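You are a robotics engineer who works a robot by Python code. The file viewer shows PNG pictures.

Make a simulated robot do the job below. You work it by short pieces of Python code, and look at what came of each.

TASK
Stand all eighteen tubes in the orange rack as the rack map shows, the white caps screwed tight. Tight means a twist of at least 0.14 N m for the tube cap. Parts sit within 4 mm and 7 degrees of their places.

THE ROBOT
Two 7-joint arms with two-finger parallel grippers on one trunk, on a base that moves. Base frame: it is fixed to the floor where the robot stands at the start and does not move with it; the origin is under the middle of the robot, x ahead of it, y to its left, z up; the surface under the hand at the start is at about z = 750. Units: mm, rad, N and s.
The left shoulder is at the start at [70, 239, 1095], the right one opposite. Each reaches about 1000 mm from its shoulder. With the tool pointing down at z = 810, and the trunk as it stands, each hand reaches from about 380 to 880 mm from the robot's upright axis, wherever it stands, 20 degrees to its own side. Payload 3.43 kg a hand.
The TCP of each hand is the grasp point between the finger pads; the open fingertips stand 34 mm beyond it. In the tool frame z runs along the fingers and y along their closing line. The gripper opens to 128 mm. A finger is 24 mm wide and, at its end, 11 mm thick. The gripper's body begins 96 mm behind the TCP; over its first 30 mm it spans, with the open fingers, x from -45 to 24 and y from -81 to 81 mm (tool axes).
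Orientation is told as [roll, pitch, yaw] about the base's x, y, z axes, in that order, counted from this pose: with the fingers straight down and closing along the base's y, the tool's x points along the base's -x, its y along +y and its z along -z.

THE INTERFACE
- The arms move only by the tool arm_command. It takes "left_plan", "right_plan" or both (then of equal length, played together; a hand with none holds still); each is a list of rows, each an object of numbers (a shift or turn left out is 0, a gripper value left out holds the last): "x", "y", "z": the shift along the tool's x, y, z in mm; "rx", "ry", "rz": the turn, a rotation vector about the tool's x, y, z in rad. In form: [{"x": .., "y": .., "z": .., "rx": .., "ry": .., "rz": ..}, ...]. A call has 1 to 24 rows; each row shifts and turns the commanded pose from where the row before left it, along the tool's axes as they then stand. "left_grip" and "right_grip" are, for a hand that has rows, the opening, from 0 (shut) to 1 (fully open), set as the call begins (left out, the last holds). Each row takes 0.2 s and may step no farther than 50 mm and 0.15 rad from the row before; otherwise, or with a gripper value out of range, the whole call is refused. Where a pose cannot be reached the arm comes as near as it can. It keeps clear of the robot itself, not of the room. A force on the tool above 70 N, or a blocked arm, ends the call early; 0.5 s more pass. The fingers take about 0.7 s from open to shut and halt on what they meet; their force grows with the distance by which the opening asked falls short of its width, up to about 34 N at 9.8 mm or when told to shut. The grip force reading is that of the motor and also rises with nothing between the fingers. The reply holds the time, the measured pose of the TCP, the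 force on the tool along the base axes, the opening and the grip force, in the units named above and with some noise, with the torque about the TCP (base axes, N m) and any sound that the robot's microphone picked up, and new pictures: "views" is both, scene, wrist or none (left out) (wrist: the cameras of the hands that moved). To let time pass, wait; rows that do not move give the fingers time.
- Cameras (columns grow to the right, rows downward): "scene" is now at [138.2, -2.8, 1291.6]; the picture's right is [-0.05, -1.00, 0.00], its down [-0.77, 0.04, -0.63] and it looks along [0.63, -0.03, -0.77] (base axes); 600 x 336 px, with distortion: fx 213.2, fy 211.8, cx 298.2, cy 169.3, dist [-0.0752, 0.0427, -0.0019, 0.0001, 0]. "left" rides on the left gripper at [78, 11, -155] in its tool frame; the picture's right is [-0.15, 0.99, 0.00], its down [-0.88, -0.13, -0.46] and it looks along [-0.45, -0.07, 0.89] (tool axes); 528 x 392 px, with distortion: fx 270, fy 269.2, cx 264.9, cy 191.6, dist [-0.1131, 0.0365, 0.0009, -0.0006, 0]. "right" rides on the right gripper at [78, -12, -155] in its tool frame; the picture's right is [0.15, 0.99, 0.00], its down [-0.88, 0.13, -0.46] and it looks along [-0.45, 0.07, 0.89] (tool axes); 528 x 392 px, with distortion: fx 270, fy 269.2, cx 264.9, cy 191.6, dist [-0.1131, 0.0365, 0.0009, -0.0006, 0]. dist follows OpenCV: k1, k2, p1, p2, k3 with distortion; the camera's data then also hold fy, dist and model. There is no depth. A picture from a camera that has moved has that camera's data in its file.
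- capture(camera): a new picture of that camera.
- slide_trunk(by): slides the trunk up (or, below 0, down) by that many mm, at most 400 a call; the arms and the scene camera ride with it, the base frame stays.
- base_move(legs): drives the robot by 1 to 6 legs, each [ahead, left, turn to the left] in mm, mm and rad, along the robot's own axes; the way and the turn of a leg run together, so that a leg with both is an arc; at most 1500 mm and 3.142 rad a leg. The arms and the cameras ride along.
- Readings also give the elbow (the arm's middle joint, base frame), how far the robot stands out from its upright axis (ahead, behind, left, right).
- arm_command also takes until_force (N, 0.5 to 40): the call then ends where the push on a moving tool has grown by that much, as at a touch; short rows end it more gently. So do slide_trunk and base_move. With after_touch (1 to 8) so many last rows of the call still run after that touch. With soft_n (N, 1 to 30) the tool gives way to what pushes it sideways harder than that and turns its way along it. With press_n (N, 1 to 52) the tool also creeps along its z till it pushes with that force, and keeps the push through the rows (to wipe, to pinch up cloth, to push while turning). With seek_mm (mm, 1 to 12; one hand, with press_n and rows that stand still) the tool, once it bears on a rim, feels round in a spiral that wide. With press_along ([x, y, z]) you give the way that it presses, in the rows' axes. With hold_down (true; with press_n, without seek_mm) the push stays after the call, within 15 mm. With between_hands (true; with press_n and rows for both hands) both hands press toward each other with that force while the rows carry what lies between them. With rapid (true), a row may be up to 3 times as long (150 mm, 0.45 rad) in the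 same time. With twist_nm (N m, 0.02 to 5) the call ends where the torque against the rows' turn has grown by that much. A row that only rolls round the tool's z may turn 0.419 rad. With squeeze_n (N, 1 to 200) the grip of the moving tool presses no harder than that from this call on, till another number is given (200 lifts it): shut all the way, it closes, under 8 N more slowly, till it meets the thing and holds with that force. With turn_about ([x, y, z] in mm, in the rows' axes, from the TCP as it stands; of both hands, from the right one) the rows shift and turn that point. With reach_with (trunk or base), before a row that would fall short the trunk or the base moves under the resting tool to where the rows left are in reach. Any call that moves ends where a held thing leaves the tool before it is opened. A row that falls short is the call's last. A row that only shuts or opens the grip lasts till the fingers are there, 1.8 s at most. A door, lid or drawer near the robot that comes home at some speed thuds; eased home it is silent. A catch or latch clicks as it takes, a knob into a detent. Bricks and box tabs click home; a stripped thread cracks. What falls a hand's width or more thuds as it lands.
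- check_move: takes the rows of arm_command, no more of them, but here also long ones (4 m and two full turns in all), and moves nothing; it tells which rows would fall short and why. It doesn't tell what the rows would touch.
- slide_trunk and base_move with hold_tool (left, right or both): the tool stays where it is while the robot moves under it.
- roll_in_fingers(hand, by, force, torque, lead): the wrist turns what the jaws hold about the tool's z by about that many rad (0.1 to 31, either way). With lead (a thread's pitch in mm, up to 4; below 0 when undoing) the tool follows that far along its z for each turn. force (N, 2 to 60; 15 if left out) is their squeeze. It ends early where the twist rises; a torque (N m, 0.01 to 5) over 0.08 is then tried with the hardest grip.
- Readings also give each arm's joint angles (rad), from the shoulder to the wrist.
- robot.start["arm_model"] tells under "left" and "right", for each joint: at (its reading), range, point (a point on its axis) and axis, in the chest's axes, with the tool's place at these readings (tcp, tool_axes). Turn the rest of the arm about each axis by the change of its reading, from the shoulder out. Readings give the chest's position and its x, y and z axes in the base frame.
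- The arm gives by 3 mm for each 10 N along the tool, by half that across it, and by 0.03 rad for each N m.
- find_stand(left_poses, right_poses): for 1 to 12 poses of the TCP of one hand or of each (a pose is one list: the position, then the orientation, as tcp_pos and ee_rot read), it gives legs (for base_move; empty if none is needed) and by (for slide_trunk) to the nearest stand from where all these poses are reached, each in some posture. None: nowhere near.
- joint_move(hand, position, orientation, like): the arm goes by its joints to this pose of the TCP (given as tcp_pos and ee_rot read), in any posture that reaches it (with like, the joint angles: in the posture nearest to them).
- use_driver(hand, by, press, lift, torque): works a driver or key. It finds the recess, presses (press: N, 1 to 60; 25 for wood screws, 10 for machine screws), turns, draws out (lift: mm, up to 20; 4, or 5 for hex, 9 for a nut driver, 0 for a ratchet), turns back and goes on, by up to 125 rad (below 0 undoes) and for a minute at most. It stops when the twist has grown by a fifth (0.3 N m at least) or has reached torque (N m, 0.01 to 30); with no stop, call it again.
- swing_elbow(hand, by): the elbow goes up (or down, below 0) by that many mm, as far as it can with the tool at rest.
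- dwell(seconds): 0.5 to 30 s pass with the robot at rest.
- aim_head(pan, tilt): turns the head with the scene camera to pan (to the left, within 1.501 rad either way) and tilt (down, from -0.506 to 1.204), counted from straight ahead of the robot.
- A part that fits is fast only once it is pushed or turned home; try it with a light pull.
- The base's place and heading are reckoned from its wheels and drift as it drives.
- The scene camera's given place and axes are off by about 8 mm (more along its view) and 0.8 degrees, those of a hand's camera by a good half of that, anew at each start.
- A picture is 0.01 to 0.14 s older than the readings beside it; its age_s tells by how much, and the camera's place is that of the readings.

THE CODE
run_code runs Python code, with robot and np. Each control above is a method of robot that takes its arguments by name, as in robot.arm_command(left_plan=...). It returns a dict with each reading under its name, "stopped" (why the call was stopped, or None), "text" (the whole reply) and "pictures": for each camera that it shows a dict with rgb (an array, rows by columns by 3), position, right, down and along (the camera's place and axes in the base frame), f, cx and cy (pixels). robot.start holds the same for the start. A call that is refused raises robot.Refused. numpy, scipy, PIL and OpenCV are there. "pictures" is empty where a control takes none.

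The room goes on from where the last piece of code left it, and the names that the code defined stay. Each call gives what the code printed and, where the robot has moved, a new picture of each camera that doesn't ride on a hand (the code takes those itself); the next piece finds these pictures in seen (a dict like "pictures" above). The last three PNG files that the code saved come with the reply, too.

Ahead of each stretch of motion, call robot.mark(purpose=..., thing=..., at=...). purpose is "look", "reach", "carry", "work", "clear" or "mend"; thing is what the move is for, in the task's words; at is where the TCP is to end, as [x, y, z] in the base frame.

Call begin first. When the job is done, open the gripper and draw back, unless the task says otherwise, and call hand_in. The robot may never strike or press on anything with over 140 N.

Request:
begin()

```text
The code runs in /workdir/runs/start0.
t: 0.0
left_tcp_pos: [530.4, 395.4, 1088.8]
left_ee_rot: [-0.003, 0.003, 0.0]
left_contact_force: [-0.7, 0.5, 0.1]
left_wrist_torque: [-0.04, 0.02, -0.02]
left_gripper_width: 127.6
left_grasp_force: 0.0
left_joint angles: [1.876, 1.042, -1.34, 1.787, -1.293, 2.011, -2.316]
left_elbow: [301.2, 593.0, 1176.0]
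right_tcp_pos: [514.3, -86.5, 1065.1]
right_ee_rot: [-0.003, 0.002, 0.0]
right_contact_force: [-0.1, -0.2, -0.4]
right_wrist_torque: [-0.01, -0.01, -0.01]
right_gripper_width: 128.2
right_grasp_force: 0.1
right_joint angles: [1.763, 0.452, -1.232, 1.878, -1.265, 1.911, -1.634]
right_elbow: [458.5, -398.4, 1183.0]
trunk travel left (down, up): [-575.0, 365.0]
robot x, y, heading: [-1.1, -1.7, -0.001]
stands out: [590.0, 299.0, 674.0, 473.0]
chest position: [3.6, 1.7, 1094.8]
chest axes: [[1.0, 0.0, -0.004], [0.0, 1.0, -0.0011], [0.004, 0.0011, 1.0]]
head pan, tilt: [-0.051, 0.881]
at 0 s; pictures: scene
```

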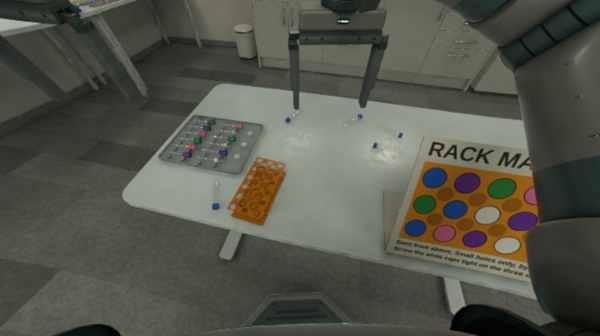

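```python
from PIL import Image
import cv2, json
print(robot.start.keys())
for k,v in robot.start.items():
    if k not in('pictures','text'): print(k,v)
def save(p,name,s=2):
    im=Image.fromarray(p['rgb']); im=im.resize((im.width*s,im.height*s),Image.LANCZOS); im.save(name)
P={}
for c in ['scene','left','right']:
    r=robot.capture(camera=c)
    print(r.keys()) if c=='scene' else None
    p=r['pictures'][c]; P[c]=p
    print({k:v for k,v in p.items() if k!='rgb'})
    save(p,c+'.png',2)
```

```text
dict_keys(['stopped', 'text', 't', 'left_tcp_pos', 'left_ee_rot', 'left_contact_force', 'left_wrist_torque', 'left_gripper_width', 'left_grasp_force', 'left_joint angles', 'left_elbow', 'right_tcp_pos', 'right_ee_rot', 'right_contact_force', 'right_wrist_torque', 'right_gripper_width', 'right_grasp_force', 'right_joint angles', 'right_elbow', 'trunk travel left (down, up)', 'robot x, y, heading', 'stands out', 'chest position', 'chest axes', 'head pan, tilt', 'pictures', 'arm_model'])
stopped None
t 0.0
left_tcp_pos [530.4, 395.4, 1088.8]
left_ee_rot [-0.003, 0.003, 0.0]
left_contact_force [-0.7, 0.5, 0.1]
left_wrist_torque [-0.04, 0.02, -0.02]
left_gripper_width 127.6
left_grasp_force 0.0
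left_joint angles [1.876, 1.042, -1.34, 1.787, -1.293, 2.011, -2.316]
left_elbow [301.2, 593.0, 1176.0]
right_tcp_pos [514.3, -86.5, 1065.1]
right_ee_rot [-0.003, 0.002, 0.0]
right_contact_force [-0.1, -0.2, -0.4]
right_wrist_torque [-0.01, -0.01, -0.01]
right_gripper_width 128.2
right_grasp_force 0.1
right_joint angles [1.763, 0.452, -1.232, 1.878, -1.265, 1.911, -1.634]
right_elbow [458.5, -398.4, 1183.0]
trunk travel left (down, up) [-575.0, 365.0]
robot x, y, heading [-1.1, -1.7, -0.001]
stands out [590.0, 299.0, 674.0, 473.0]
chest position [3.6, 1.7, 1094.8]
chest axes [[1.0, 0.0, -0.004], [0.0, 1.0, -0.0011], [0.004, 0.0011, 1.0]]
head pan, tilt [-0.051, 0.881]
arm_model {'left': {'at': [1.8771, 1.04266, -1.33989, 1.78722, -1.29311, 2.01132, -2.31553], 'range': [[-1.15192, 2.96706], [-0.40143, 2.56563], [-2.56563, 2.56563], [0.03491, 2.51327], [-2.86234, 2.86234], [-2.00713, 2.00713], [-3.00197, 3.00197]], 'point': [[65.6, 162.1, 0.8], [65.6, 238.2, 0.9], [127.3, 349.2, 20.8], [295.1, 592.1, 82.7], [381.3, 544.6, 137.2], [521.1, 392.4, 235.6], [521.4, 392.4, 180.6]], 'axis': [[0.0, -1.0, -0.0011], [-0.3053, -0.0011, 0.9522], [-0.4799, -0.8635, -0.1548], [0.4855, -0.1144, -0.8667], [-0.6107, 0.665, -0.4298], [0.7347, 0.6784, 0.0057], [-0.0068, -0.0011, 1.0]], 'slides': [False, False, False, False, False, False, False], 'tcp': [522.7, 392.6, -0.4], 'tool_axes': [[-1.0, -0.0008, -0.0068], [-0.0008, 1.0, 0.0011], [0.0068, 0.0011, -1.0]]}, 'right': {'at': [1.76243, 0.45239, -1.23133, 1.87797, -1.26589, 1.91166, -1.6338], 'range': [[-1.15192, 2.96706], [-0.40143, 2.56563], [-2.56563, 2.56563], [0.03491, 2.51327], [-2.86234, 2.86234], [-2.00713, 2.00713], [-3.00197, 3.00197]], 'point': [[65.6, -164.5, 0.4], [65.6, -240.6, 0.4], [179.0, -296.8, 22.8], [454.7, -400.3, 88.3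], [491.6, -304.3, 134.0], [504.6, -89.1, 210.8], [505.0, -89.0, 155.8]], 'axis': [[0.0, -1.0, -0.0011], [0.1943, 0.0011, -0.9809], [0.8823, -0.4372, 0.1743], [-0.326, -0.3004, 0.8964], [0.0569, 0.9402, 0.3358], [-0.998, 0.0629, -0.0069], [0.007, 0.0012, -1.0]], 'slides': [False, False, False, False, False, False, False], 'tcp': [506.3, -88.8, -25.2], 'tool_axes': [[-1.0, -0.0001, -0.007], [-0.0001, 1.0, 0.0012], [0.007, 0.0012, -1.0]]}}
dict_keys(['stopped', 'text', 'taken', 'pictures'])
{'position': array([ 138.2,   -2.8, 1291.6]), 'right': array([-0.0511, -0.9987,  0.0013]), 'down': array([-0.7735,  0.0388, -0.6326]), 'along': array([ 0.6317, -0.0333, -0.7745]), 'f': 213.2, 'cx': 298.2, 'cy': 169.3, 'fy': 211.8, 'dist': array([-0.0752,  0.0427, -0.0019,  0.0001,  0.    ]), 'model': 'radial', 'age_s': 0.041}
{'position': array([ 454.4,  406.9, 1243.1]), 'right': array([ 0.1455,  0.9893, -0.0019]), 'down': array([ 0.8811, -0.1287,  0.4551]), 'along': array([ 0.45  , -0.0678, -0.8904]), 'f': 270.0, 'cx': 264.9, 'cy': 191.6, 'fy': 269.2, 'dist': array([-0.1131,  0.0365,  0.0009, -0.0006,  0.    ]), 'model': 'radial', 'age_s': 0.05}
{'position': array([ 438.9,  -98.9, 1220.3]), 'right': array([-0.145 ,  0.9894, -0.0015]), 'down': array([0.8807, 0.1297, 0.4557]), 'along': array([ 0.4511,  0.0648, -0.8901]), 'f': 270.0, 'cx': 264.9, 'cy': 191.6, 'fy': 269.2, 'dist': array([-0.1131,  0.0365,  0.0009, -0.0006,  0.    ]), 'model': 'radial', 'age_s': 0.031}
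at 0 s; pictures: scene.png, left.png, right.png
```

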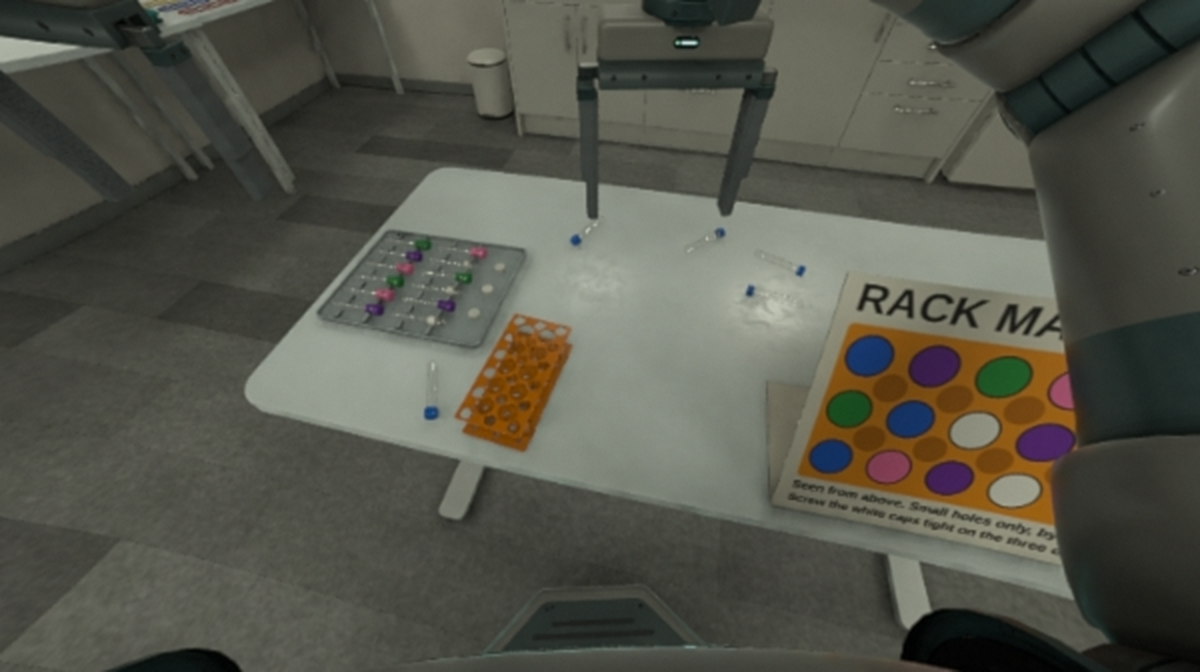

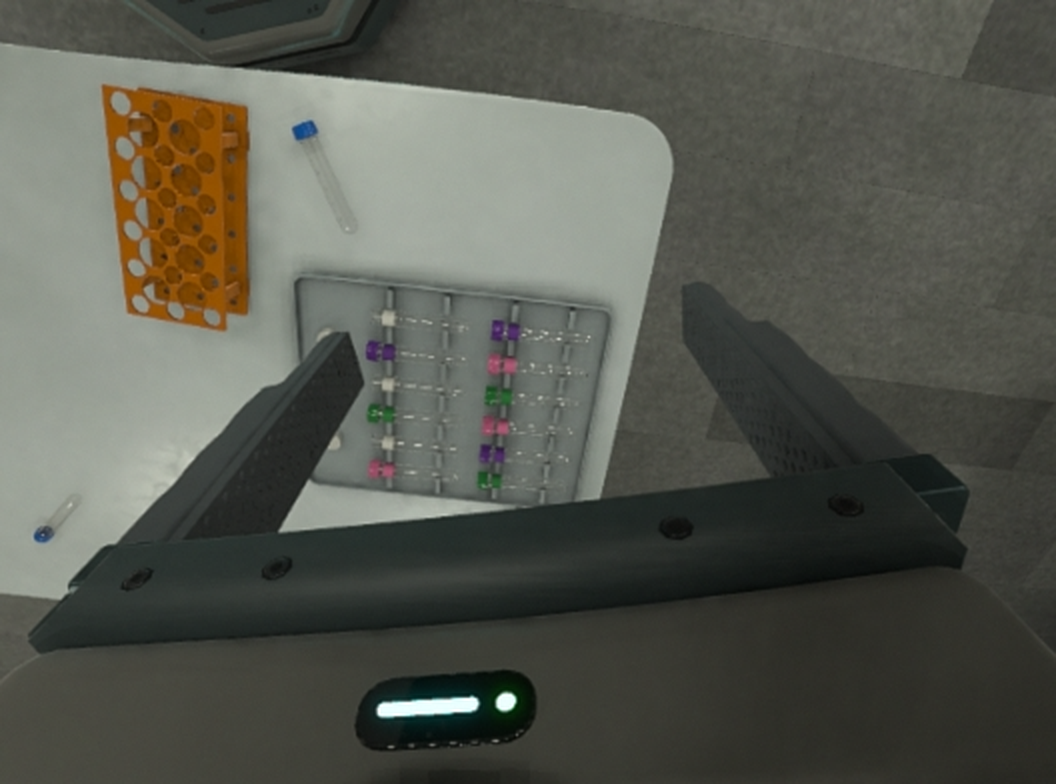

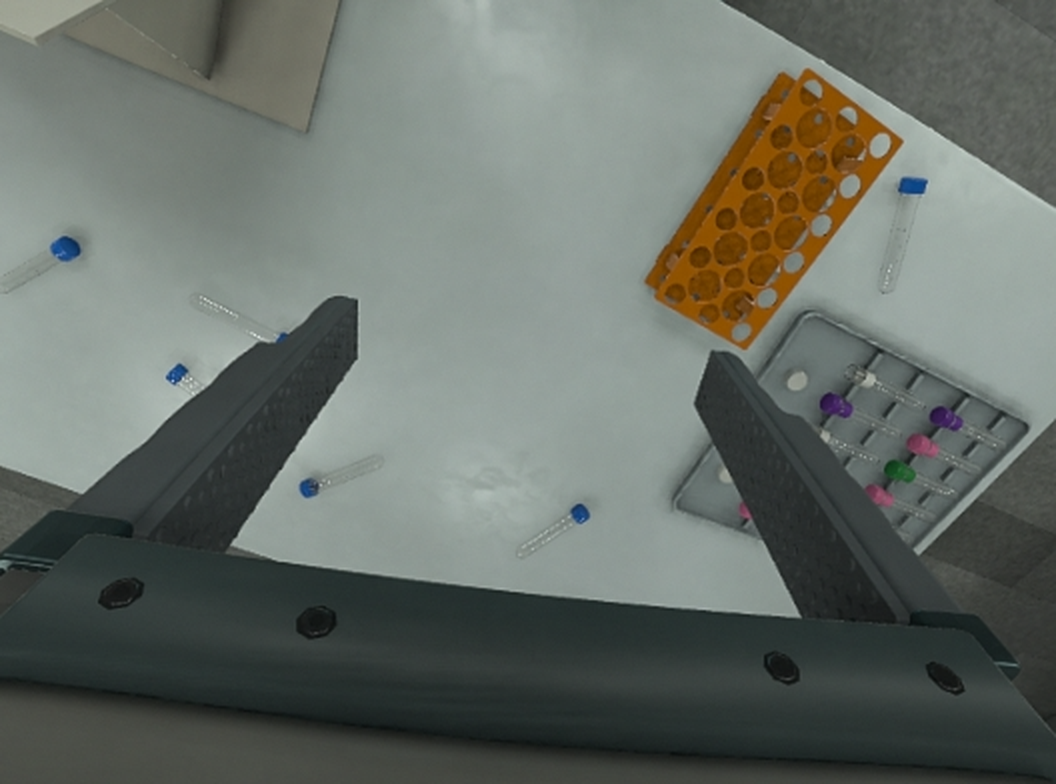

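```python
from scipy.spatial.transform import Rotation as Rot
np.set_printoptions(precision=2,suppress=True,linewidth=150)
def K(p): return np.array([[p['f'],0,p['cx']],[0,p['fy'],p['cy']],[0,0,1.]])
def Rc(p): 
    R=np.array([p['right'],p['down'],p['along']],float)
    u,s,vt=np.linalg.svd(R); return u@vt
def ray(p,uv):
    uv=np.array(uv,float).reshape(-1,1,2)
    n=cv2.undistortPointsIter(uv,K(p),np.array(p['dist'],float),None,None,(cv2.TERM_CRITERIA_COUNT|cv2.TERM_CRITERIA_EPS,50,1e-9)).reshape(-1,2)
    d=np.c_[n,np.ones(len(n))]@Rc(p)
    return d/np.linalg.norm(d,axis=1,keepdims=True)
def onz(p,uv,z):
    d=ray(p,uv); o=np.array(p['position'],float)
    t=(z-o[2])/d[:,2]; return o+d*t[:,None]
def proj(p,X):
    X=np.array(X,float).reshape(-1,3)
    Y=(X-np.array(p['position']))@Rc(p).T
    uv,_=cv2.projectPoints(Y,np.zeros(3),np.zeros(3),K(p),np.array(p['dist'],float))
    return uv.reshape(-1,2)
def tri(obs):
    A=np.zeros((3,3));b=np.zeros(3)
    for p,uv in obs:
        d=ray(p,uv)[0];M=np.eye(3)-np.outer(d,d);A+=M;b+=M@np.array(p['position'])
    X=np.linalg.solve(A,b)
    return X,[np.round(proj(p,X)[0]-uv,1) for p,uv in obs]
def crop(p,box,s,name,grid=True,gain=1.0):
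    x0,y0,x1,y1=box
    rgb=p['rgb'] if isinstance(p,dict) else p
    a=np.clip(rgb[y0:y1,x0:x1].astype(float)*gain,0,255).astype(np.uint8)
    a=cv2.resize(a,None,fx=s,fy=s,interpolation=cv2.INTER_CUBIC)
    if grid:
        st=10 if s>=6 else 20
        for x in range((x0//st+1)*st,x1,st):
            X=int((x-x0+.5)*s); cv2.line(a,(X,0),(X,8),(255,255,0),1); cv2.putText(a,str(x),(X-12,20),0,0.38,(255,255,0),1)
        for y in range((y0//st+1)*st,y1,st):
            Y=int((y-y0+.5)*s); cv2.line(a,(0,Y),(8,Y),(255,255,0),1); cv2.putText(a,str(y),(10,Y+4),0,0.38,(255,255,0),1)
    Image.fromarray(a).save(name)
def avg(cam,n=6):
    ps=[robot.capture(camera=cam)['pictures'][cam] for i in range(n)]
    p=dict(ps[-1]); p['rgb']=np.mean([q['rgb'] for q in ps],0).round().astype(np.uint8)
    for k in ['position','right','down','along']: p[k]=np.mean([q[k] for q in ps],0)
    return p
P0={c:avg(c) for c in ['scene','left','right']}
crop(P0['scene'],(370,120,560,300),6,'a.png',gain=1.4)
crop(P0['left'],(130,120,320,270),7,'b.png',gain=1.4)
crop(P0['right'],(310,20,528,280),5,'c.png',gain=1.4)
```

```text
at 0 s; pictures: a.png, b.png, c.png
```

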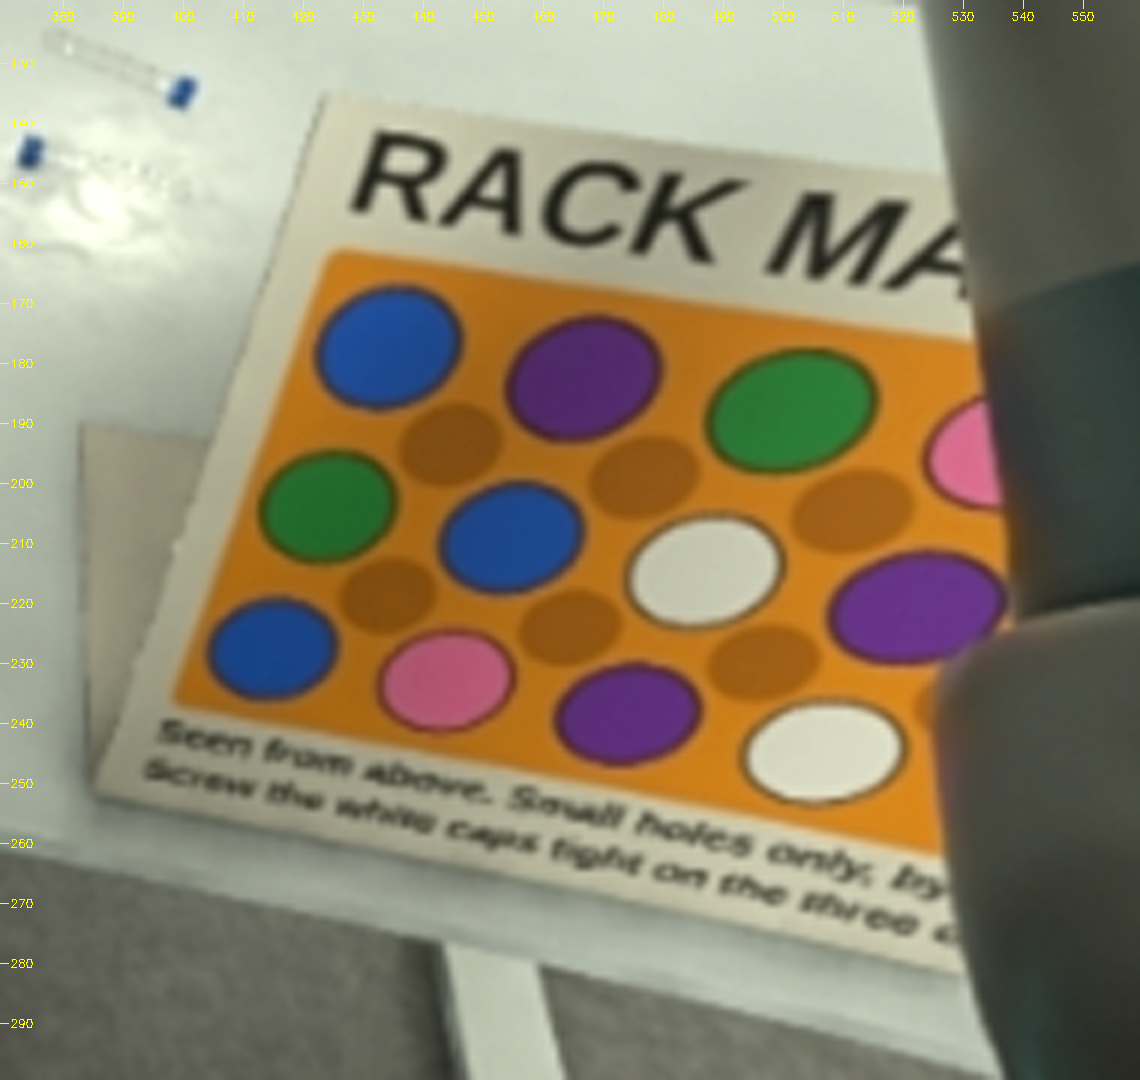

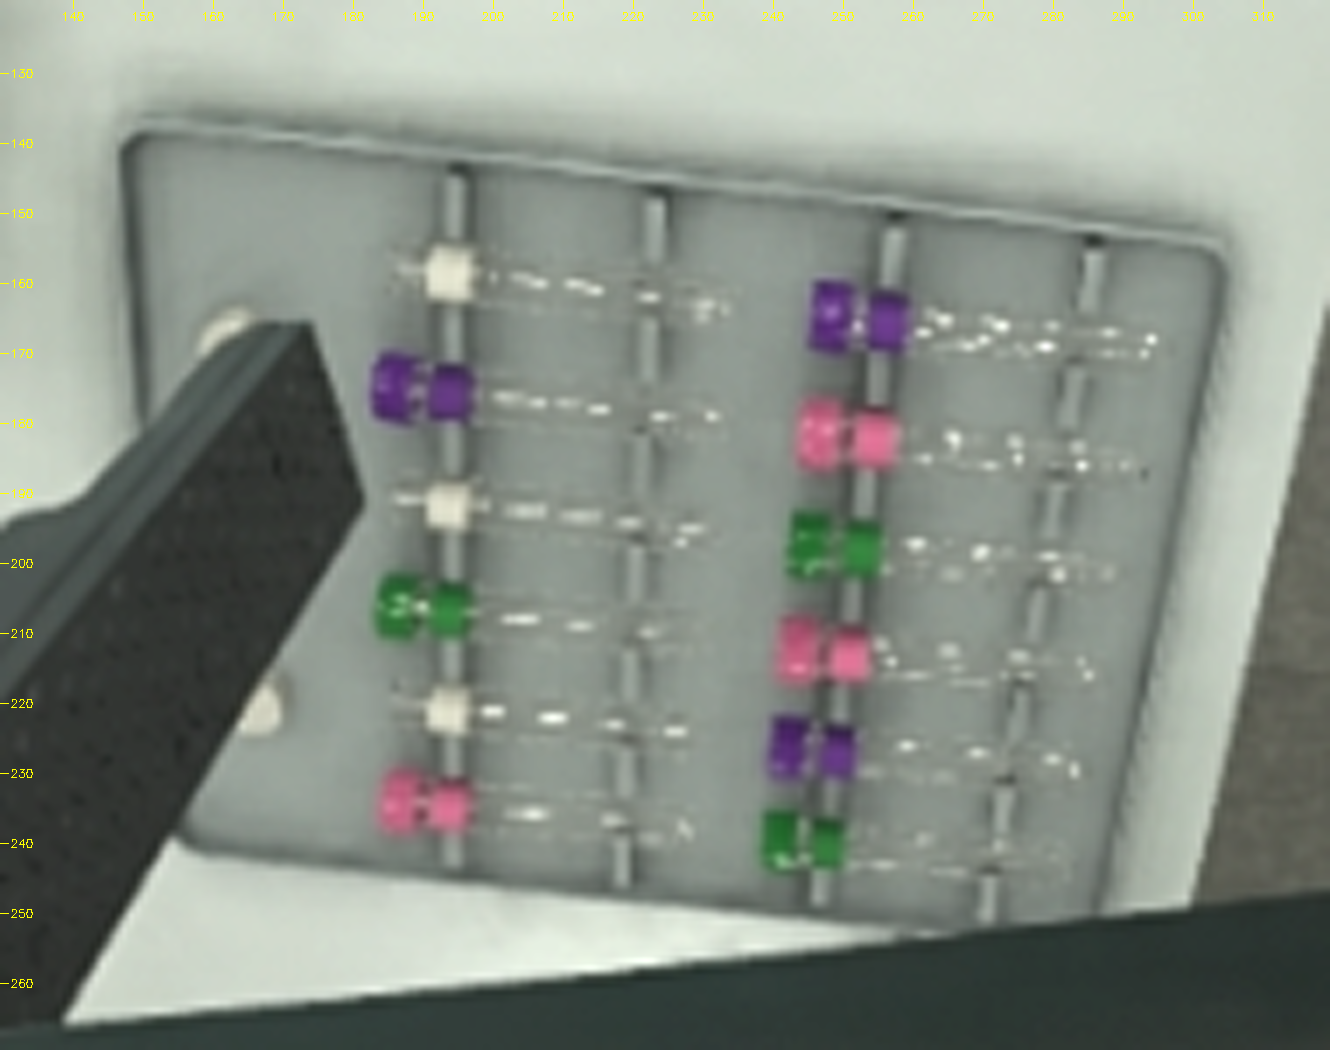

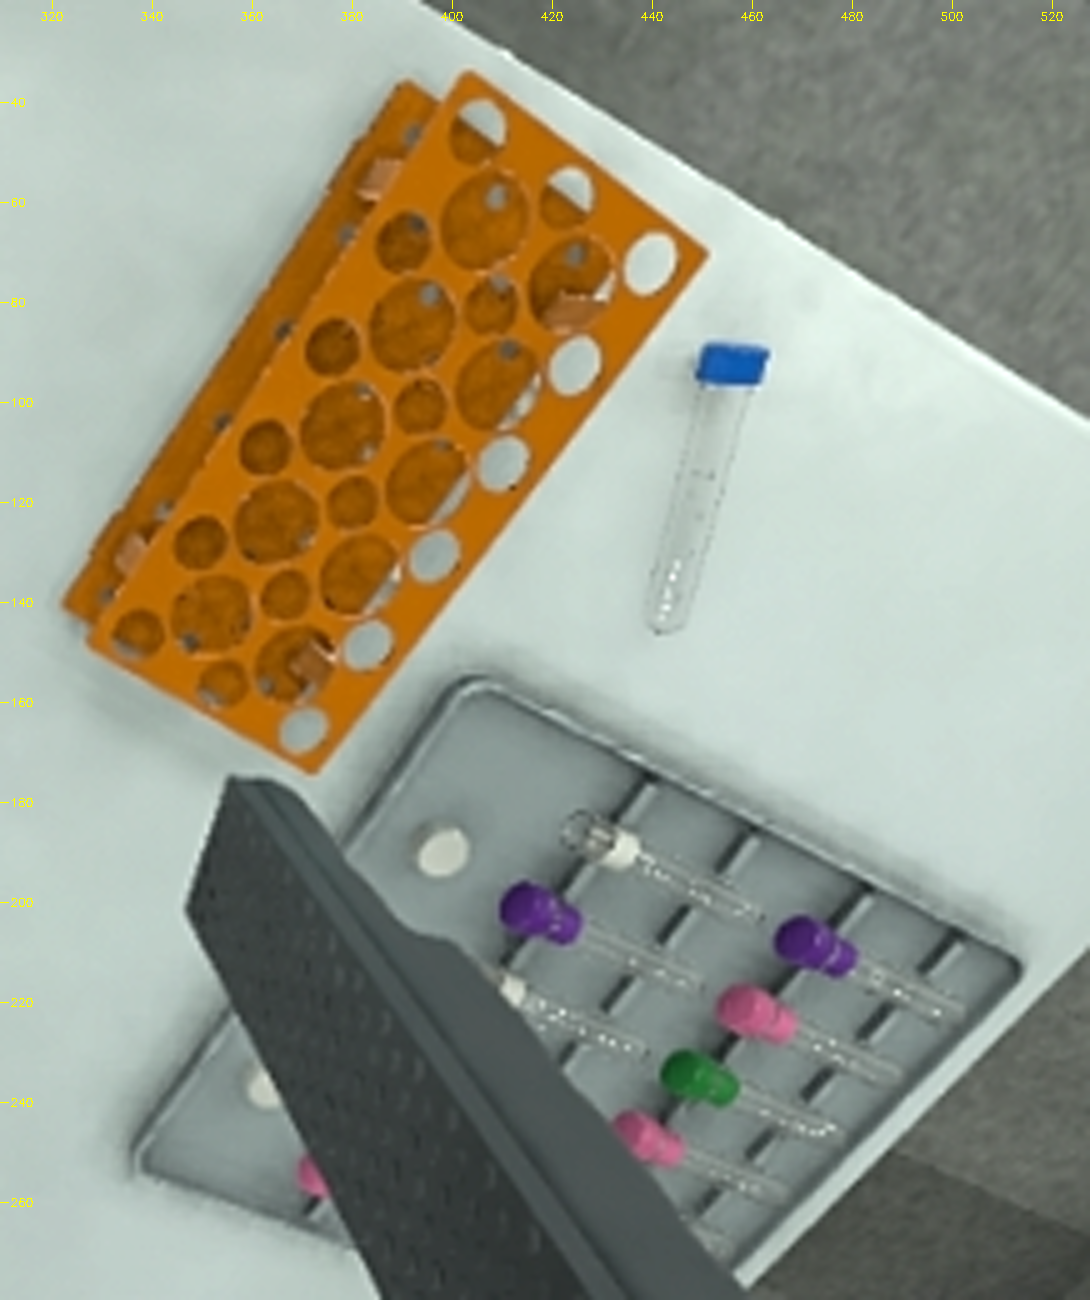

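```python
crop(P0['left'],(40,30,190,180),8,'a.png',gain=1.4)
crop(P0['scene'],(150,100,310,235),8,'b.png',gain=1.4)
crop(P0['right'],(0,100,310,290),4,'c.png',gain=1.4)
```

```text
at 0 s; pictures: a.png, b.png, c.png
```

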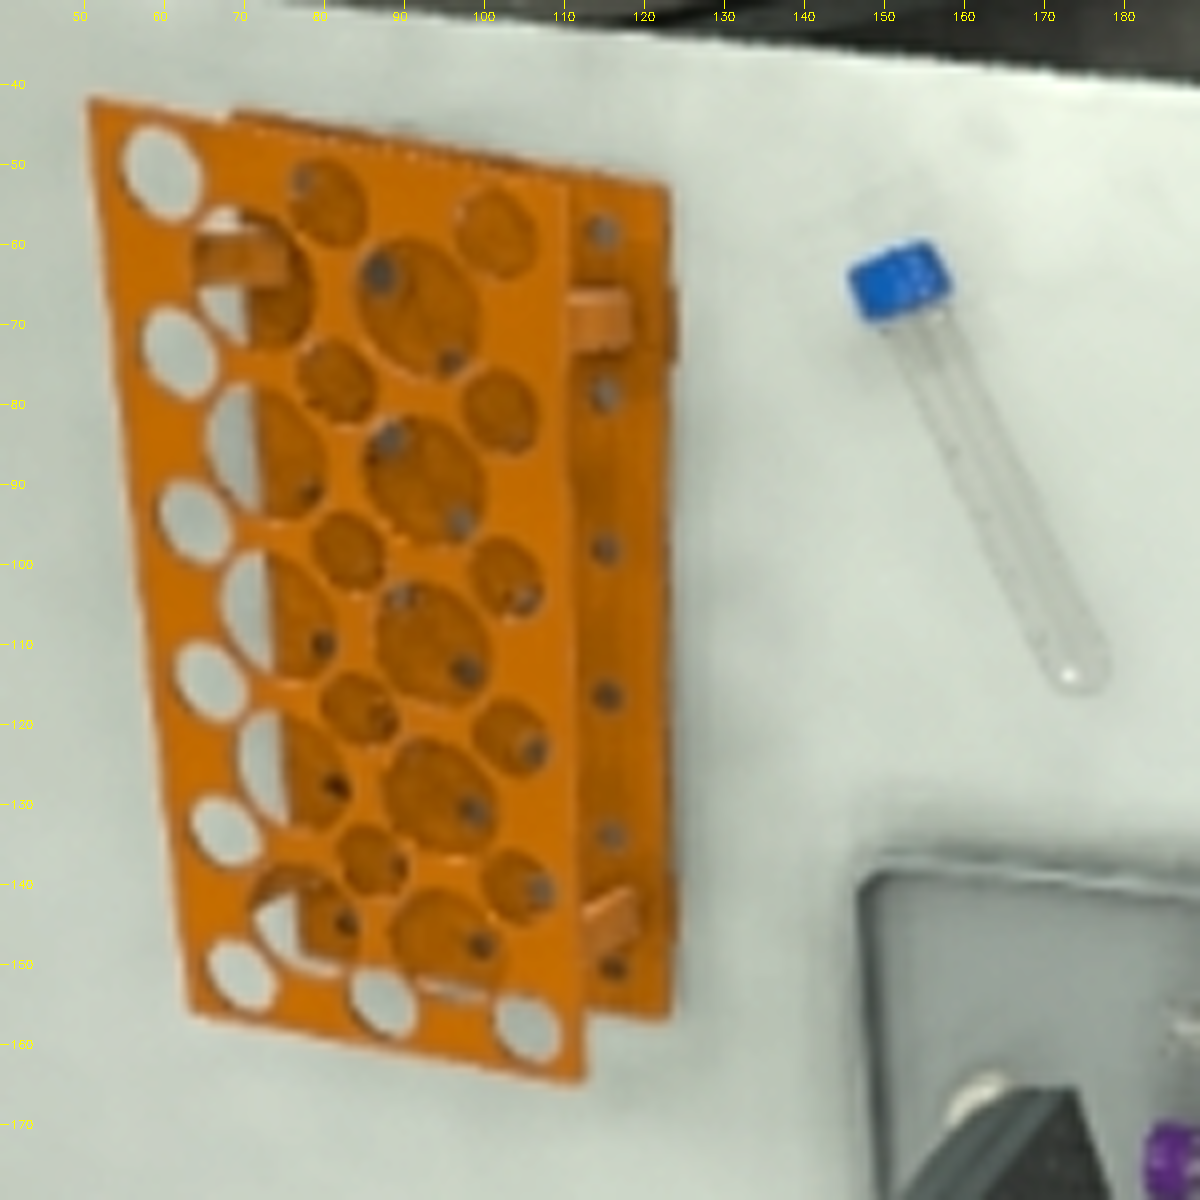

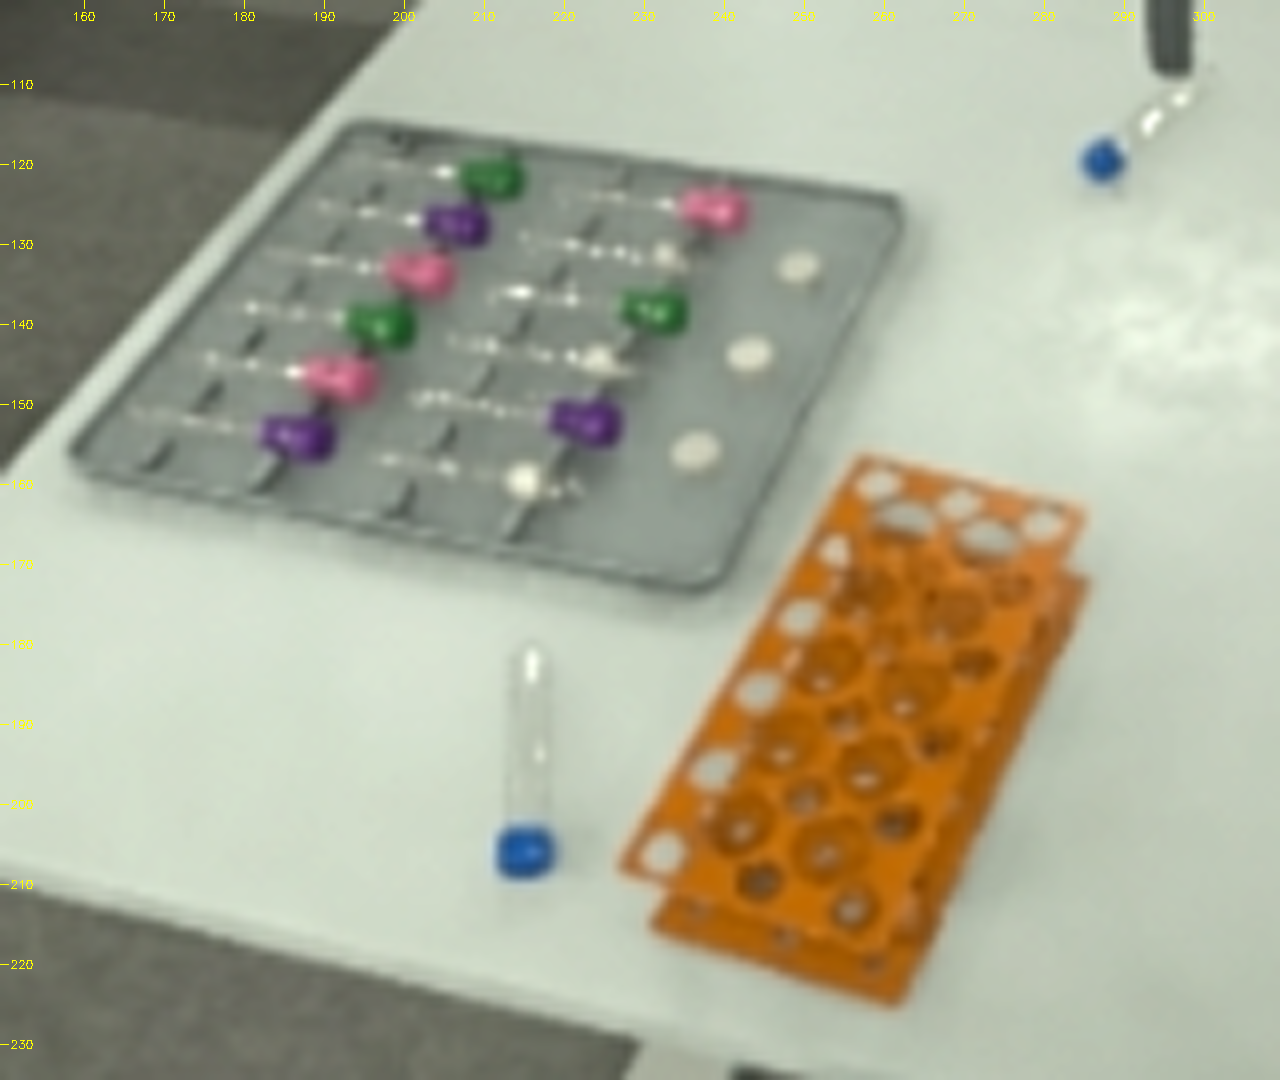

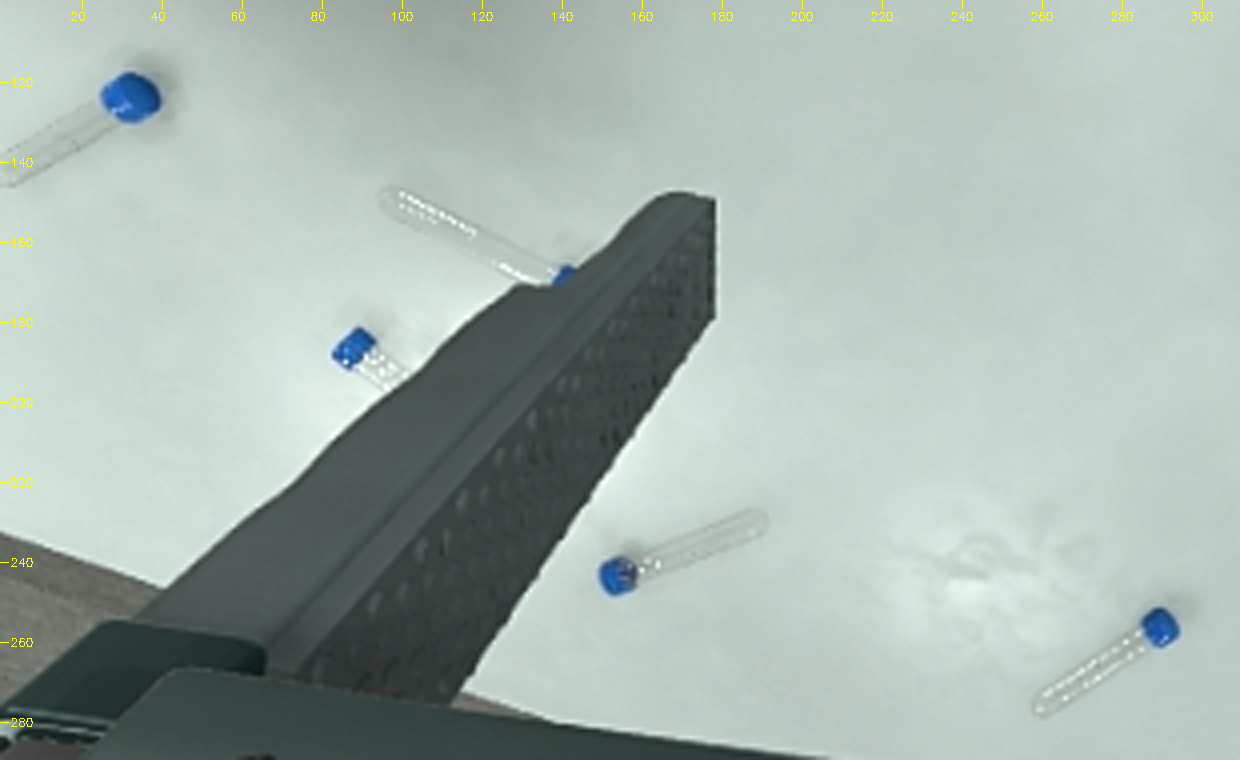

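```python
L,Rr,S=P0['left'],P0['right'],P0['scene']
cs={'nr':((50.5,41.75),(403.1,33.3),(260,218)),'nl':((110.5,52.6),(451.7,70.1),(226.6,208)),'fl':((112.6,164.9),(372.5,174.5),(257,156)),'fr':((63.25,156),(326.5,147.9),(285.4,163))}
for k,(a,b,c) in cs.items():
    print(k,tri([(L,a),(Rr,b)]),tri([(L,a),(Rr,b),(S,c)]))
print('blue1 cap',tri([(L,(152,64.7)),(Rr,(456.1,92.3))]),tri([(L,(152,64.7)),(Rr,(456.1,92.3)),(S,(215.2,206))]))
print('blue1 tip',tri([(L,(175.3,116.3)),(Rr,(442,146.3))]))
print('purple near',tri([(L,(185.8,175)),(Rr,(414.5,201))]))
print('purple near2',tri([(L,(248.2,165)),(Rr,(469.5,207.8))]))
print('white cap',tri([(S,(236.5,155.7)),(Rr,(398,189.7))]))
print('blue2',tri([(S,(287.3,119.6)),(Rr,(289.5,256.2)),(L,(21,266.7))]))
print('blue3',tri([(S,(359.7,116)),(Rr,(154,243.3))]))
print('blue4',tri([(S,(399.7,135)),(Rr,(87.8,186.5))]))
for n,uv in [('b2',[(289.5,256.2),(258,278)]),('b3',[(154,243.3),(191,228.5)]),('b4',[(87.8,186.5),(100,195)]),('b5',[(142,168),(95,148)]),('b6',[(32,123.5),(0,143)])]:
    print(n,onz(Rr,uv,758))
print('table corners',onz(S,[(122,195),(220,83),(385,262),(520,120)],750))
print('map base',onz(S,[(383,190),(385,250)],753), onz(Rr,[(153,66),(170,0),(33,18)],753))
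print('tray',onz(L,[(146,137),(306,153),(154,240),(286,252)],758))
```

```text
nr (array([374.67,  87.35, 801.9 ]), [array([-0.1, -0.1]), array([-0.1,  0.1])]) (array([377.18,  84.3 , 804.87]), [array([-2.5,  2. ]), array([-1.7,  1.5]), array([-2. ,  1.9])])
nl (array([407.34, 176.6 , 804.53]), [array([0.1, 0.1]), array([ 0.1, -0.1])]) (array([409.43, 172.9 , 806.07]), [array([-2.2,  2.1]), array([-2.1,  0.9]), array([-2.3,  1.5])])
fl (array([587.03, 108.57, 802.95]), [array([0.3, 2. ]), array([ 0.5, -2. ])]) (array([588.41, 105.65, 805.67]), [array([-1.6,  3.5]), array([-0.8, -0.9]), array([-1.5,  1.5])])
fr (array([555.03,  19.15, 800.33]), [array([0.3, 1.5]), array([ 0.4, -1.6])]) (array([556.29,  17.25, 803.99]), [array([-1.6,  3. ]), array([-0.5, -0.4]), array([-1.2,  1.6])])
blue1 cap (array([435.13, 221.72, 770.3 ]), [array([0.2, 0.6]), array([ 0.3, -0.6])]) (array([437.04, 218.17, 771.51]), [array([-1.8,  2.2]), array([-1.6,  0.3]), array([-2.1,  1.3])])
blue1 tip (array([526.28, 236.67, 769.9 ]), [array([0.3, 1.6]), array([ 0.5, -1.5])])
purple near (array([638.67, 225.8 , 773.42]), [array([0.2, 2. ]), array([ 0.5, -2. ])])
purple near2 (array([635.43, 348.34, 775.9 ]), [array([0.2, 2.2]), array([ 0.5, -1.9])])
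white cap (array([617.72, 173.48, 787.37]), [array([-0.3, -0.2]), array([-0.5, -0.5])])
blue2 (array([675.19, -17.07, 920.3 ]), [array([  6.3, -11.2]), array([ 8.8, -6.7]), array([ 10.5, -13.4])])
blue3 (array([ 813.9 , -278.64,  781.76]), [array([-0.4, -0. ]), array([-0.7, -0.2])])
blue4 (array([ 702.06, -404.04,  776.61]), [array([-0.1,  0. ]), array([-0.3, -0. ])])
b2 [[824.39  11.88 758.  ]
 [900.11 -48.23 758.  ]]
b3 [[ 834.47 -286.72  758.  ]
 [ 781.7  -205.56  758.  ]]
b4 [[ 713.03 -416.26  758.  ]
 [ 729.04 -393.05  758.  ]]
b5 [[ 657.22 -301.54  758.  ]
 [ 628.73 -389.8   758.  ]]
b6 [[ 596.13 -505.42  758.  ]
 [ 642.84 -579.4   758.  ]]
table corners [[ 503.45  519.4   750.  ]
 [1163.7   338.88  750.  ]
 [ 272.83 -224.13  750.  ]
 [ 799.05 -968.25  750.  ]]
map base [[ 482.16 -280.54  753.  ]
 [ 301.16 -231.63  753.  ]] [[ 474.47 -278.04  753.  ]
 [ 376.77 -251.89  753.  ]
 [ 425.11 -468.    753.  ]]
tray [[553.29 166.42 758.  ]
 [629.51 458.72 758.  ]
 [785.76 102.09 758.  ]
 [860.95 395.16 758.  ]]
at 0 s; pictures: none, as the robot has not moved
```

```python
import time
crop(P0['right'],(0,0,200,90),6,'a.png',gain=1.4)
AM=robot.start['arm_model']
R0=np.diag([-1.,1,-1])
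def e2R(e): return Rot.from_euler('xyz',e).as_matrix()@R0
def R2e(R): return Rot.from_matrix(R@R0).as_euler('xyz')
ST=dict(robot.start)
def chest(st=None):
    st=st or ST
    return np.array(st['chest position']),np.array(st['chest axes']).T
def fk(hand,q,full=False,st=None):
    m=AM[hand];R=np.eye(3);t=np.zeros(3);pts=[];axs=[]
    for i in range(7):
        a=np.array(m['axis'][i]);a=a/np.linalg.norm(a);p=np.array(m['point'][i])
        pts.append(R@p+t);axs.append(R@a)
        Ri=Rot.from_rotvec(a*(q[i]-m['at'][i])).as_matrix()
        t=t+R@(p-Ri@p);R=R@Ri
    c,C=chest(st)
    pos=C@(R@np.array(m['tcp'])+t)+c;Rt=C@R@np.array(m['tool_axes']).T
    if full: return pos,Rt,np.array(pts)@C.T+c,np.array(axs)@C.T
    return pos,Rt
for h in['left','right']:
    print(fk(h,ST[h+'_joint angles'],True))
print('board TL',tri([(S,(423.5,135)),(Rr,(19,21.5))]))
```

```text
(array([ 526.46,  393.98, 1091.39]), array([[-1.,  0.,  0.],
       [ 0.,  1., -0.],
       [-0., -0., -1.]]), array([[  69.2 ,  163.8 , 1095.16],
       [  69.2 ,  239.9 , 1095.18],
       [ 131.07,  350.88, 1114.66],
       [ 299.34,  593.73, 1175.48],
       [ 385.81,  546.25, 1229.58],
       [ 526.06,  394.08, 1327.39],
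       [ 526.08,  394.01, 1272.39]]), array([[-0.  , -1.  ,  0.  ],
       [-0.3 , -0.  ,  0.95],
       [-0.48, -0.86, -0.15],
       [ 0.48, -0.12, -0.87],
       [-0.61,  0.66, -0.43],
       [ 0.74,  0.68,  0.  ],
       [-0.  ,  0.  ,  1.  ]]))
(array([ 509.57,  -86.86, 1067.69]), array([[-1., -0.,  0.],
       [-0.,  1.,  0.],
       [-0.,  0., -1.]]), array([[  69.2 , -162.8 , 1095.12],
       [  69.2 , -238.9 , 1095.2 ],
       [ 182.7 , -295.03, 1117.28],
       [ 458.67, -398.34, 1181.94],
       [ 495.71, -302.25, 1227.33],
       [ 508.94,  -86.91, 1303.7 ],
       [ 509.09,  -86.87, 1248.7 ]]), array([[-0.  , -1.  ,  0.  ],
       [ 0.19,  0.  , -0.98],
       [ 0.88, -0.44,  0.17],
       [-0.32, -0.3 ,  0.9 ],
       [ 0.06,  0.94,  0.33],
       [-1.  ,  0.06, -0.  ],
       [ 0.  ,  0.  , -1.  ]]))
board TL (array([ 436.47, -266.17, 1018.47]), [array([ 0.9, -0.4]), array([3.4, 0.8])])
at 0 s; pictures: a.png
```

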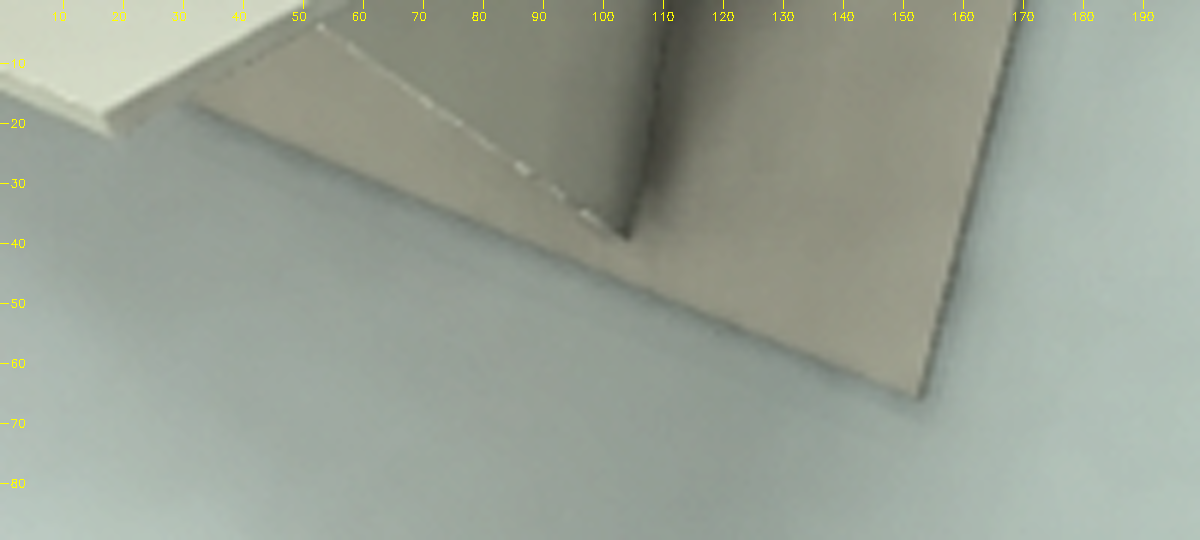

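```python
from scipy.optimize import least_squares
def rotm(a,t):
    c,s=np.cos(t),np.sin(t);x,y,z=a;C=1-c
    return np.array([[c+x*x*C,x*y*C-z*s,x*z*C+y*s],[y*x*C+z*s,c+y*y*C,y*z*C-x*s],[z*x*C-y*s,z*y*C+x*s,c+z*z*C]])
AX={h:np.array(AM[h]['axis'])/np.linalg.norm(AM[h]['axis'],axis=1,keepdims=True) for h in AM}
PT={h:np.array(AM[h]['point']) for h in AM}
RG={h:np.array(AM[h]['range']) for h in AM}
def fk(hand,q,ch=None):
    m=AM[hand];R=np.eye(3);t=np.zeros(3);pts=[];axs=[]
    for i in range(7):
        a=AX[hand][i];p=PT[hand][i]
        pts.append(R@p+t);axs.append(R@a)
        Ri=rotm(a,q[i]-m['at'][i])
        t=t+R@(p-Ri@p);R=R@Ri
    c,C=ch if ch is not None else chest()
    return C@(R@np.array(m['tcp'])+t)+c,C@R@np.array(m['tool_axes']).T,np.array(pts)@C.T+c,np.array(axs)@C.T
def rv(R):
    return Rot.from_matrix(R).as_rotvec()
def ik(hand,pos,R,q0,ch=None,it=60,margin=0.03):
    q=np.array(q0,float);lo=RG[hand][:,0]+margin;hi=RG[hand][:,1]-margin
    for k in range(it):
        p,Rt,pts,axs=fk(hand,q,ch)
        e=np.r_[(pos-p)/300,rv(R@Rt.T)]
        if np.linalg.norm(e)<1e-3: return q,True
        J=np.r_[np.cross(axs,p-pts).T/300,axs.T]
        w=np.ones(7)
        for _ in range(2):
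            Jw=J*w;dq=w*(Jw.T@np.linalg.solve(Jw@Jw.T+1e-3*np.eye(6),e))
            bad=((q<=lo+1e-6)&(dq<0))|((q>=hi-1e-6)&(dq>0))
            if not bad.any():break
            w[bad]=0
        n=np.abs(dq).max()
        if n>0.4:dq*=0.4/n
        q=np.clip(q+dq,lo,hi)
    return q,False
UP=np.array([0,0,1.])
def hd(deg): return np.array([np.cos(np.radians(deg)),np.sin(np.radians(deg)),0])
def Rpick(h,a):
    # tube direction h (cap->tip) = sin a * x + cos a * z
    a=np.radians(a);s=np.sign(a)
    z=np.cos(a)*h-abs(np.sin(a))*UP; x=s*(abs(np.sin(a))*h+np.cos(a)*UP)
    return np.c_[x,np.cross(z,x),z]
def Rplace(u,a):
    a=np.radians(a);s=np.sign(a)
    z=abs(np.sin(a))*u-np.cos(a)*UP; x=s*(-np.cos(a)*u-abs(np.sin(a))*UP)
    return np.c_[x,np.cross(z,x),z]
# board: top-left corner, along-top direction, down-slope direction
bT=np.array([436,-266,1018.]);bu=hd(-105);
bB=onz(S,[(385,252)],765)[0];print(bB)
bv=bB-bT;bL=np.linalg.norm(bv);bv/=bL;bv-=bu*(bv@bu);bv/=np.linalg.norm(bv)
bn=np.cross(bu,bv)
def onboard(p,uv):
    d=ray(p,uv);o=p['position'];t=((bT-o)@bn)/(d@bn);X=o+d*t[:,None];return np.c_[(X-bT)@bu,(X-bT)@bv]
print(bL,onboard(S,[(434,177),(466.5,182.5),(501,188),(424,204),(454.5,209),(487,214.5),(522,220.5),(415,227.5),(443.5,233),(474,238.5),(506.5,245),(425,161),(398,236)]))
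def dboard(X):
    X=np.atleast_2d(X)-bT
    a=np.clip(X@bu,0,400);b=np.clip(X@bv,0,bL)
    return np.linalg.norm(X-a[:,None]*bu-b[:,None]*bv,axis=1)
def armclear(hand,q,ch=None):
    p,R,pts,ax=fk(hand,q,ch)
    t=np.linspace(0,1,8)[:,None]
    segs=[(pts[1],pts[3],70),(pts[3],pts[5],60),(pts[5],p-110*R[:,2],55)]
    d=min((dboard(a+(b-a)*t)-r).min() for a,b,r in segs)
    dt=min(((a+(b-a)*t)[:,2]-760-r).min() for a,b,r in segs)
    g=p+np.array([[x,y,z] for x,y,z in [(24,81,-96),(24,-81,-96),(-45,81,-96),(-45,-81,-96),(100,0,-160),(-45,81,-140),(-45,-81,-140)]])@R.T
    return min(d,dboard(g).min()),dt
rng=np.random.default_rng(0)
def iks(hand,pos,R,ch=None,n=12):
    out=[]
    for k in range(n):
        q0=np.array(ST[hand+'_joint angles']) if k==0 else RG[hand][:,0]+rng.random(7)*(RG[hand][:,1]-RG[hand][:,0])
        q,ok=ik(hand,pos,R,q0,ch)
        if ok: out.append(q)
    return out
B={'b1':((435,222),(526,237)),'b2':((815,10),(890,-47)),'b3':((826,-283),(774,-203)),'b4':((707,-409),(760,-333)),'b5':((652,-297),(624,-383)),'b6':((592,-496),(645,-580)),'t1':((638,226),(662,320)),'t2':((790,310),(814,404))}
c0,C0=chest()
for dz in [0,150]:
  for k,(c,t) in B.items():
    h=np.r_[np.array(t)-c,0.];h/=np.linalg.norm(h)
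    for hand in (['right'] if k in('b3','b4','b6') else ['left','right']):
      s=''
      for a in [45,60,75,-60,-75]:
        R=Rpick(h,a);pos=np.r_[c,768]-24*R[:,2]
        ch=(c0+[0,0,dz],C0)
        qs=iks(hand,pos,R,ch,8)
        s+=' | %d:%s'%(a,'%4d'%max(armclear(hand,q,ch)[0] for q in qs) if qs else '  --')
      print(dz,k,hand,s)
```

```text
[ 292.66 -225.07  765.  ]
293.64917426747274 [[ 44.62  82.51]
 [109.45  83.38]
 [174.18  83.78]
 [ 44.42 147.35]
 [108.5  147.07]
 [173.66 147.1 ]
 [237.84 147.08]
 [ 43.99 209.84]
 [107.54 210.99]
 [172.39 210.92]
 [236.91 211.83]
 [ 16.89  51.67]
 [ 14.18 240.83]]
0 b1 left  | 45:  -- | 60:  -- | 75:  -- | -60:  -- | -75:  --
0 b1 right  | 45: 115 | 60: 150 | 75: 177 | -60:  92 | -75: 177
0 b2 left  | 45: 396 | 60: 389 | 75: 385 | -60: 388 | -75:  --
0 b2 right  | 45:  79 | 60:  80 | 75:  49 | -60:  59 | -75:  85
0 b3 right  | 45:  -- | 60:  -- | 75:  -- | -60:  -- | -75:  --
0 b4 right  | 45:  86 | 60: 107 | 75: 112 | -60: -15 | -75: 117
0 b5 left  | 45: 218 | 60: 188 | 75:  -- | -60: 178 | -75:  --
0 b5 right  | 45:  58 | 60: -42 | 75:  -- | -60:  94 | -75: 109
0 b6 right  | 45:  -4 | 60:  38 | 75:  19 | -60:  38 | -75:  80
0 t1 left  | 45: 296 | 60:  -- | 75:  -- | -60: 344 | -75: 398
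0 t1 right  | 45:  90 | 60:  77 | 75: 165 | -60: 127 | -75:  98
0 t2 left  | 45: 447 | 60: 491 | 75: 522 | -60: 493 | -75: 521
0 t2 right  | 45:  -- | 60:  -- | 75:  -- | -60:  -- | -75:  --
150 b1 left  | 45: 354 | 60: 363 | 75: 372 | -60: 369 | -75: 378
150 b1 right  | 45: 240 | 60: 127 | 75: 196 | -60: 180 | -75: 100
150 b2 left  | 45: 396 | 60: 389 | 75: 376 | -60: 388 | -75: 371
150 b2 right  | 45: 127 | 60: 145 | 75:  -- | -60: 119 | -75:  --
150 b3 right  | 45:  -- | 60:  -- | 75:  -- | -60:  -- | -75:  --
150 b4 right  | 45:  93 | 60: 113 | 75:  24 | -60:  55 | -75: 142
150 b5 left  | 45:  -- | 60:  -- | 75:  -- | -60:  -- | -75:  --
150 b5 right  | 45:  76 | 60: 112 | 75:  61 | -60:  94 | -75:  46
150 b6 right  | 45: -29 | 60:  31 | 75:  89 | -60:  44 | -75:  43
150 t1 left  | 45: 296 | 60: 344 | 75: 405 | -60: 344 | -75: 398
150 t1 right  | 45: 150 | 60: 179 | 75: 140 | -60: 117 | -75: 110
150 t2 left  | 45: 432 | 60: 405 | 75: 533 | -60: 483 | -75: 532
150 t2 right  | 45:  -- | 60:  -- | 75:  -- | -60:  -- | -75:  --
at 0 s; pictures: none, as the robot has not moved
```

```python
crop(S,(180,200,500,336),4,'a.png',gain=1.6)
crop(L,(0,0,260,70),5,'b.png',gain=1.8)
print('feet',onz(S,[(220,257),(231,259),(231,230),(242,232),(452,312),(465,305),(444,277),(459,280)],30))
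print('table edge',onz(S,[(135,204),(230,229),(385,262),(530,297)],760))
print(onz(L,[(0,22),(150,41),(300,55)],760))
print(onz(Rr,[(360,0),(450,55),(528,104)],760))
for z in [150,250,350]: print(z,onz(S,[(272,295),(322,293),(243,325),(352,325)],z), onz(L,[(108,33),(185,22)],z))
```

```text
feet [[ 529.01  429.58   30.  ]
 [ 515.31  363.77   30.  ]
 [ 694.71  388.14   30.  ]
 [ 678.75  317.43   30.  ]
 [ 192.35 -783.05   30.  ]
 [ 218.42 -864.69   30.  ]
 [ 351.08 -822.99   30.  ]
 [ 331.8  -897.92   30.  ]]
table edge [[ 463.32  456.31  760.  ]
 [ 375.63  164.99  760.  ]
 [ 270.35 -220.05  760.  ]
 [ 184.05 -510.81  760.  ]]
[[327.6  -11.14 760.  ]
 [397.91 225.27 760.  ]
 [457.78 463.59 760.  ]]
[[336.95  27.16 760.  ]
 [383.22 193.59 760.  ]
 [430.79 370.22 760.  ]]
150 [[ 302.23  111.58  150.  ]
 [ 298.8  -125.82  150.  ]
 [ 188.94  236.91  150.  ]
 [ 164.5  -243.17  150.  ]] [[ 271.05 -152.28  150.  ]
 [ 288.65  140.52  150.  ]]
250 [[ 287.86  101.56  250.  ]
 [ 284.73 -115.05  250.  ]
 [ 184.5   215.92  250.  ]
 [ 162.2  -222.11  250.  ]] [[ 287.82 -101.12  250.  ]
 [ 303.82  164.89  250.  ]]
350 [[ 273.49   91.54  350.  ]
 [ 270.67 -104.27  350.  ]
 [ 180.05  194.92  350.  ]
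 [ 159.89 -201.06  350.  ]] [[304.6  -49.97 350.  ]
 [318.98 189.26 350.  ]]
at 0 s; pictures: a.png, b.png
```

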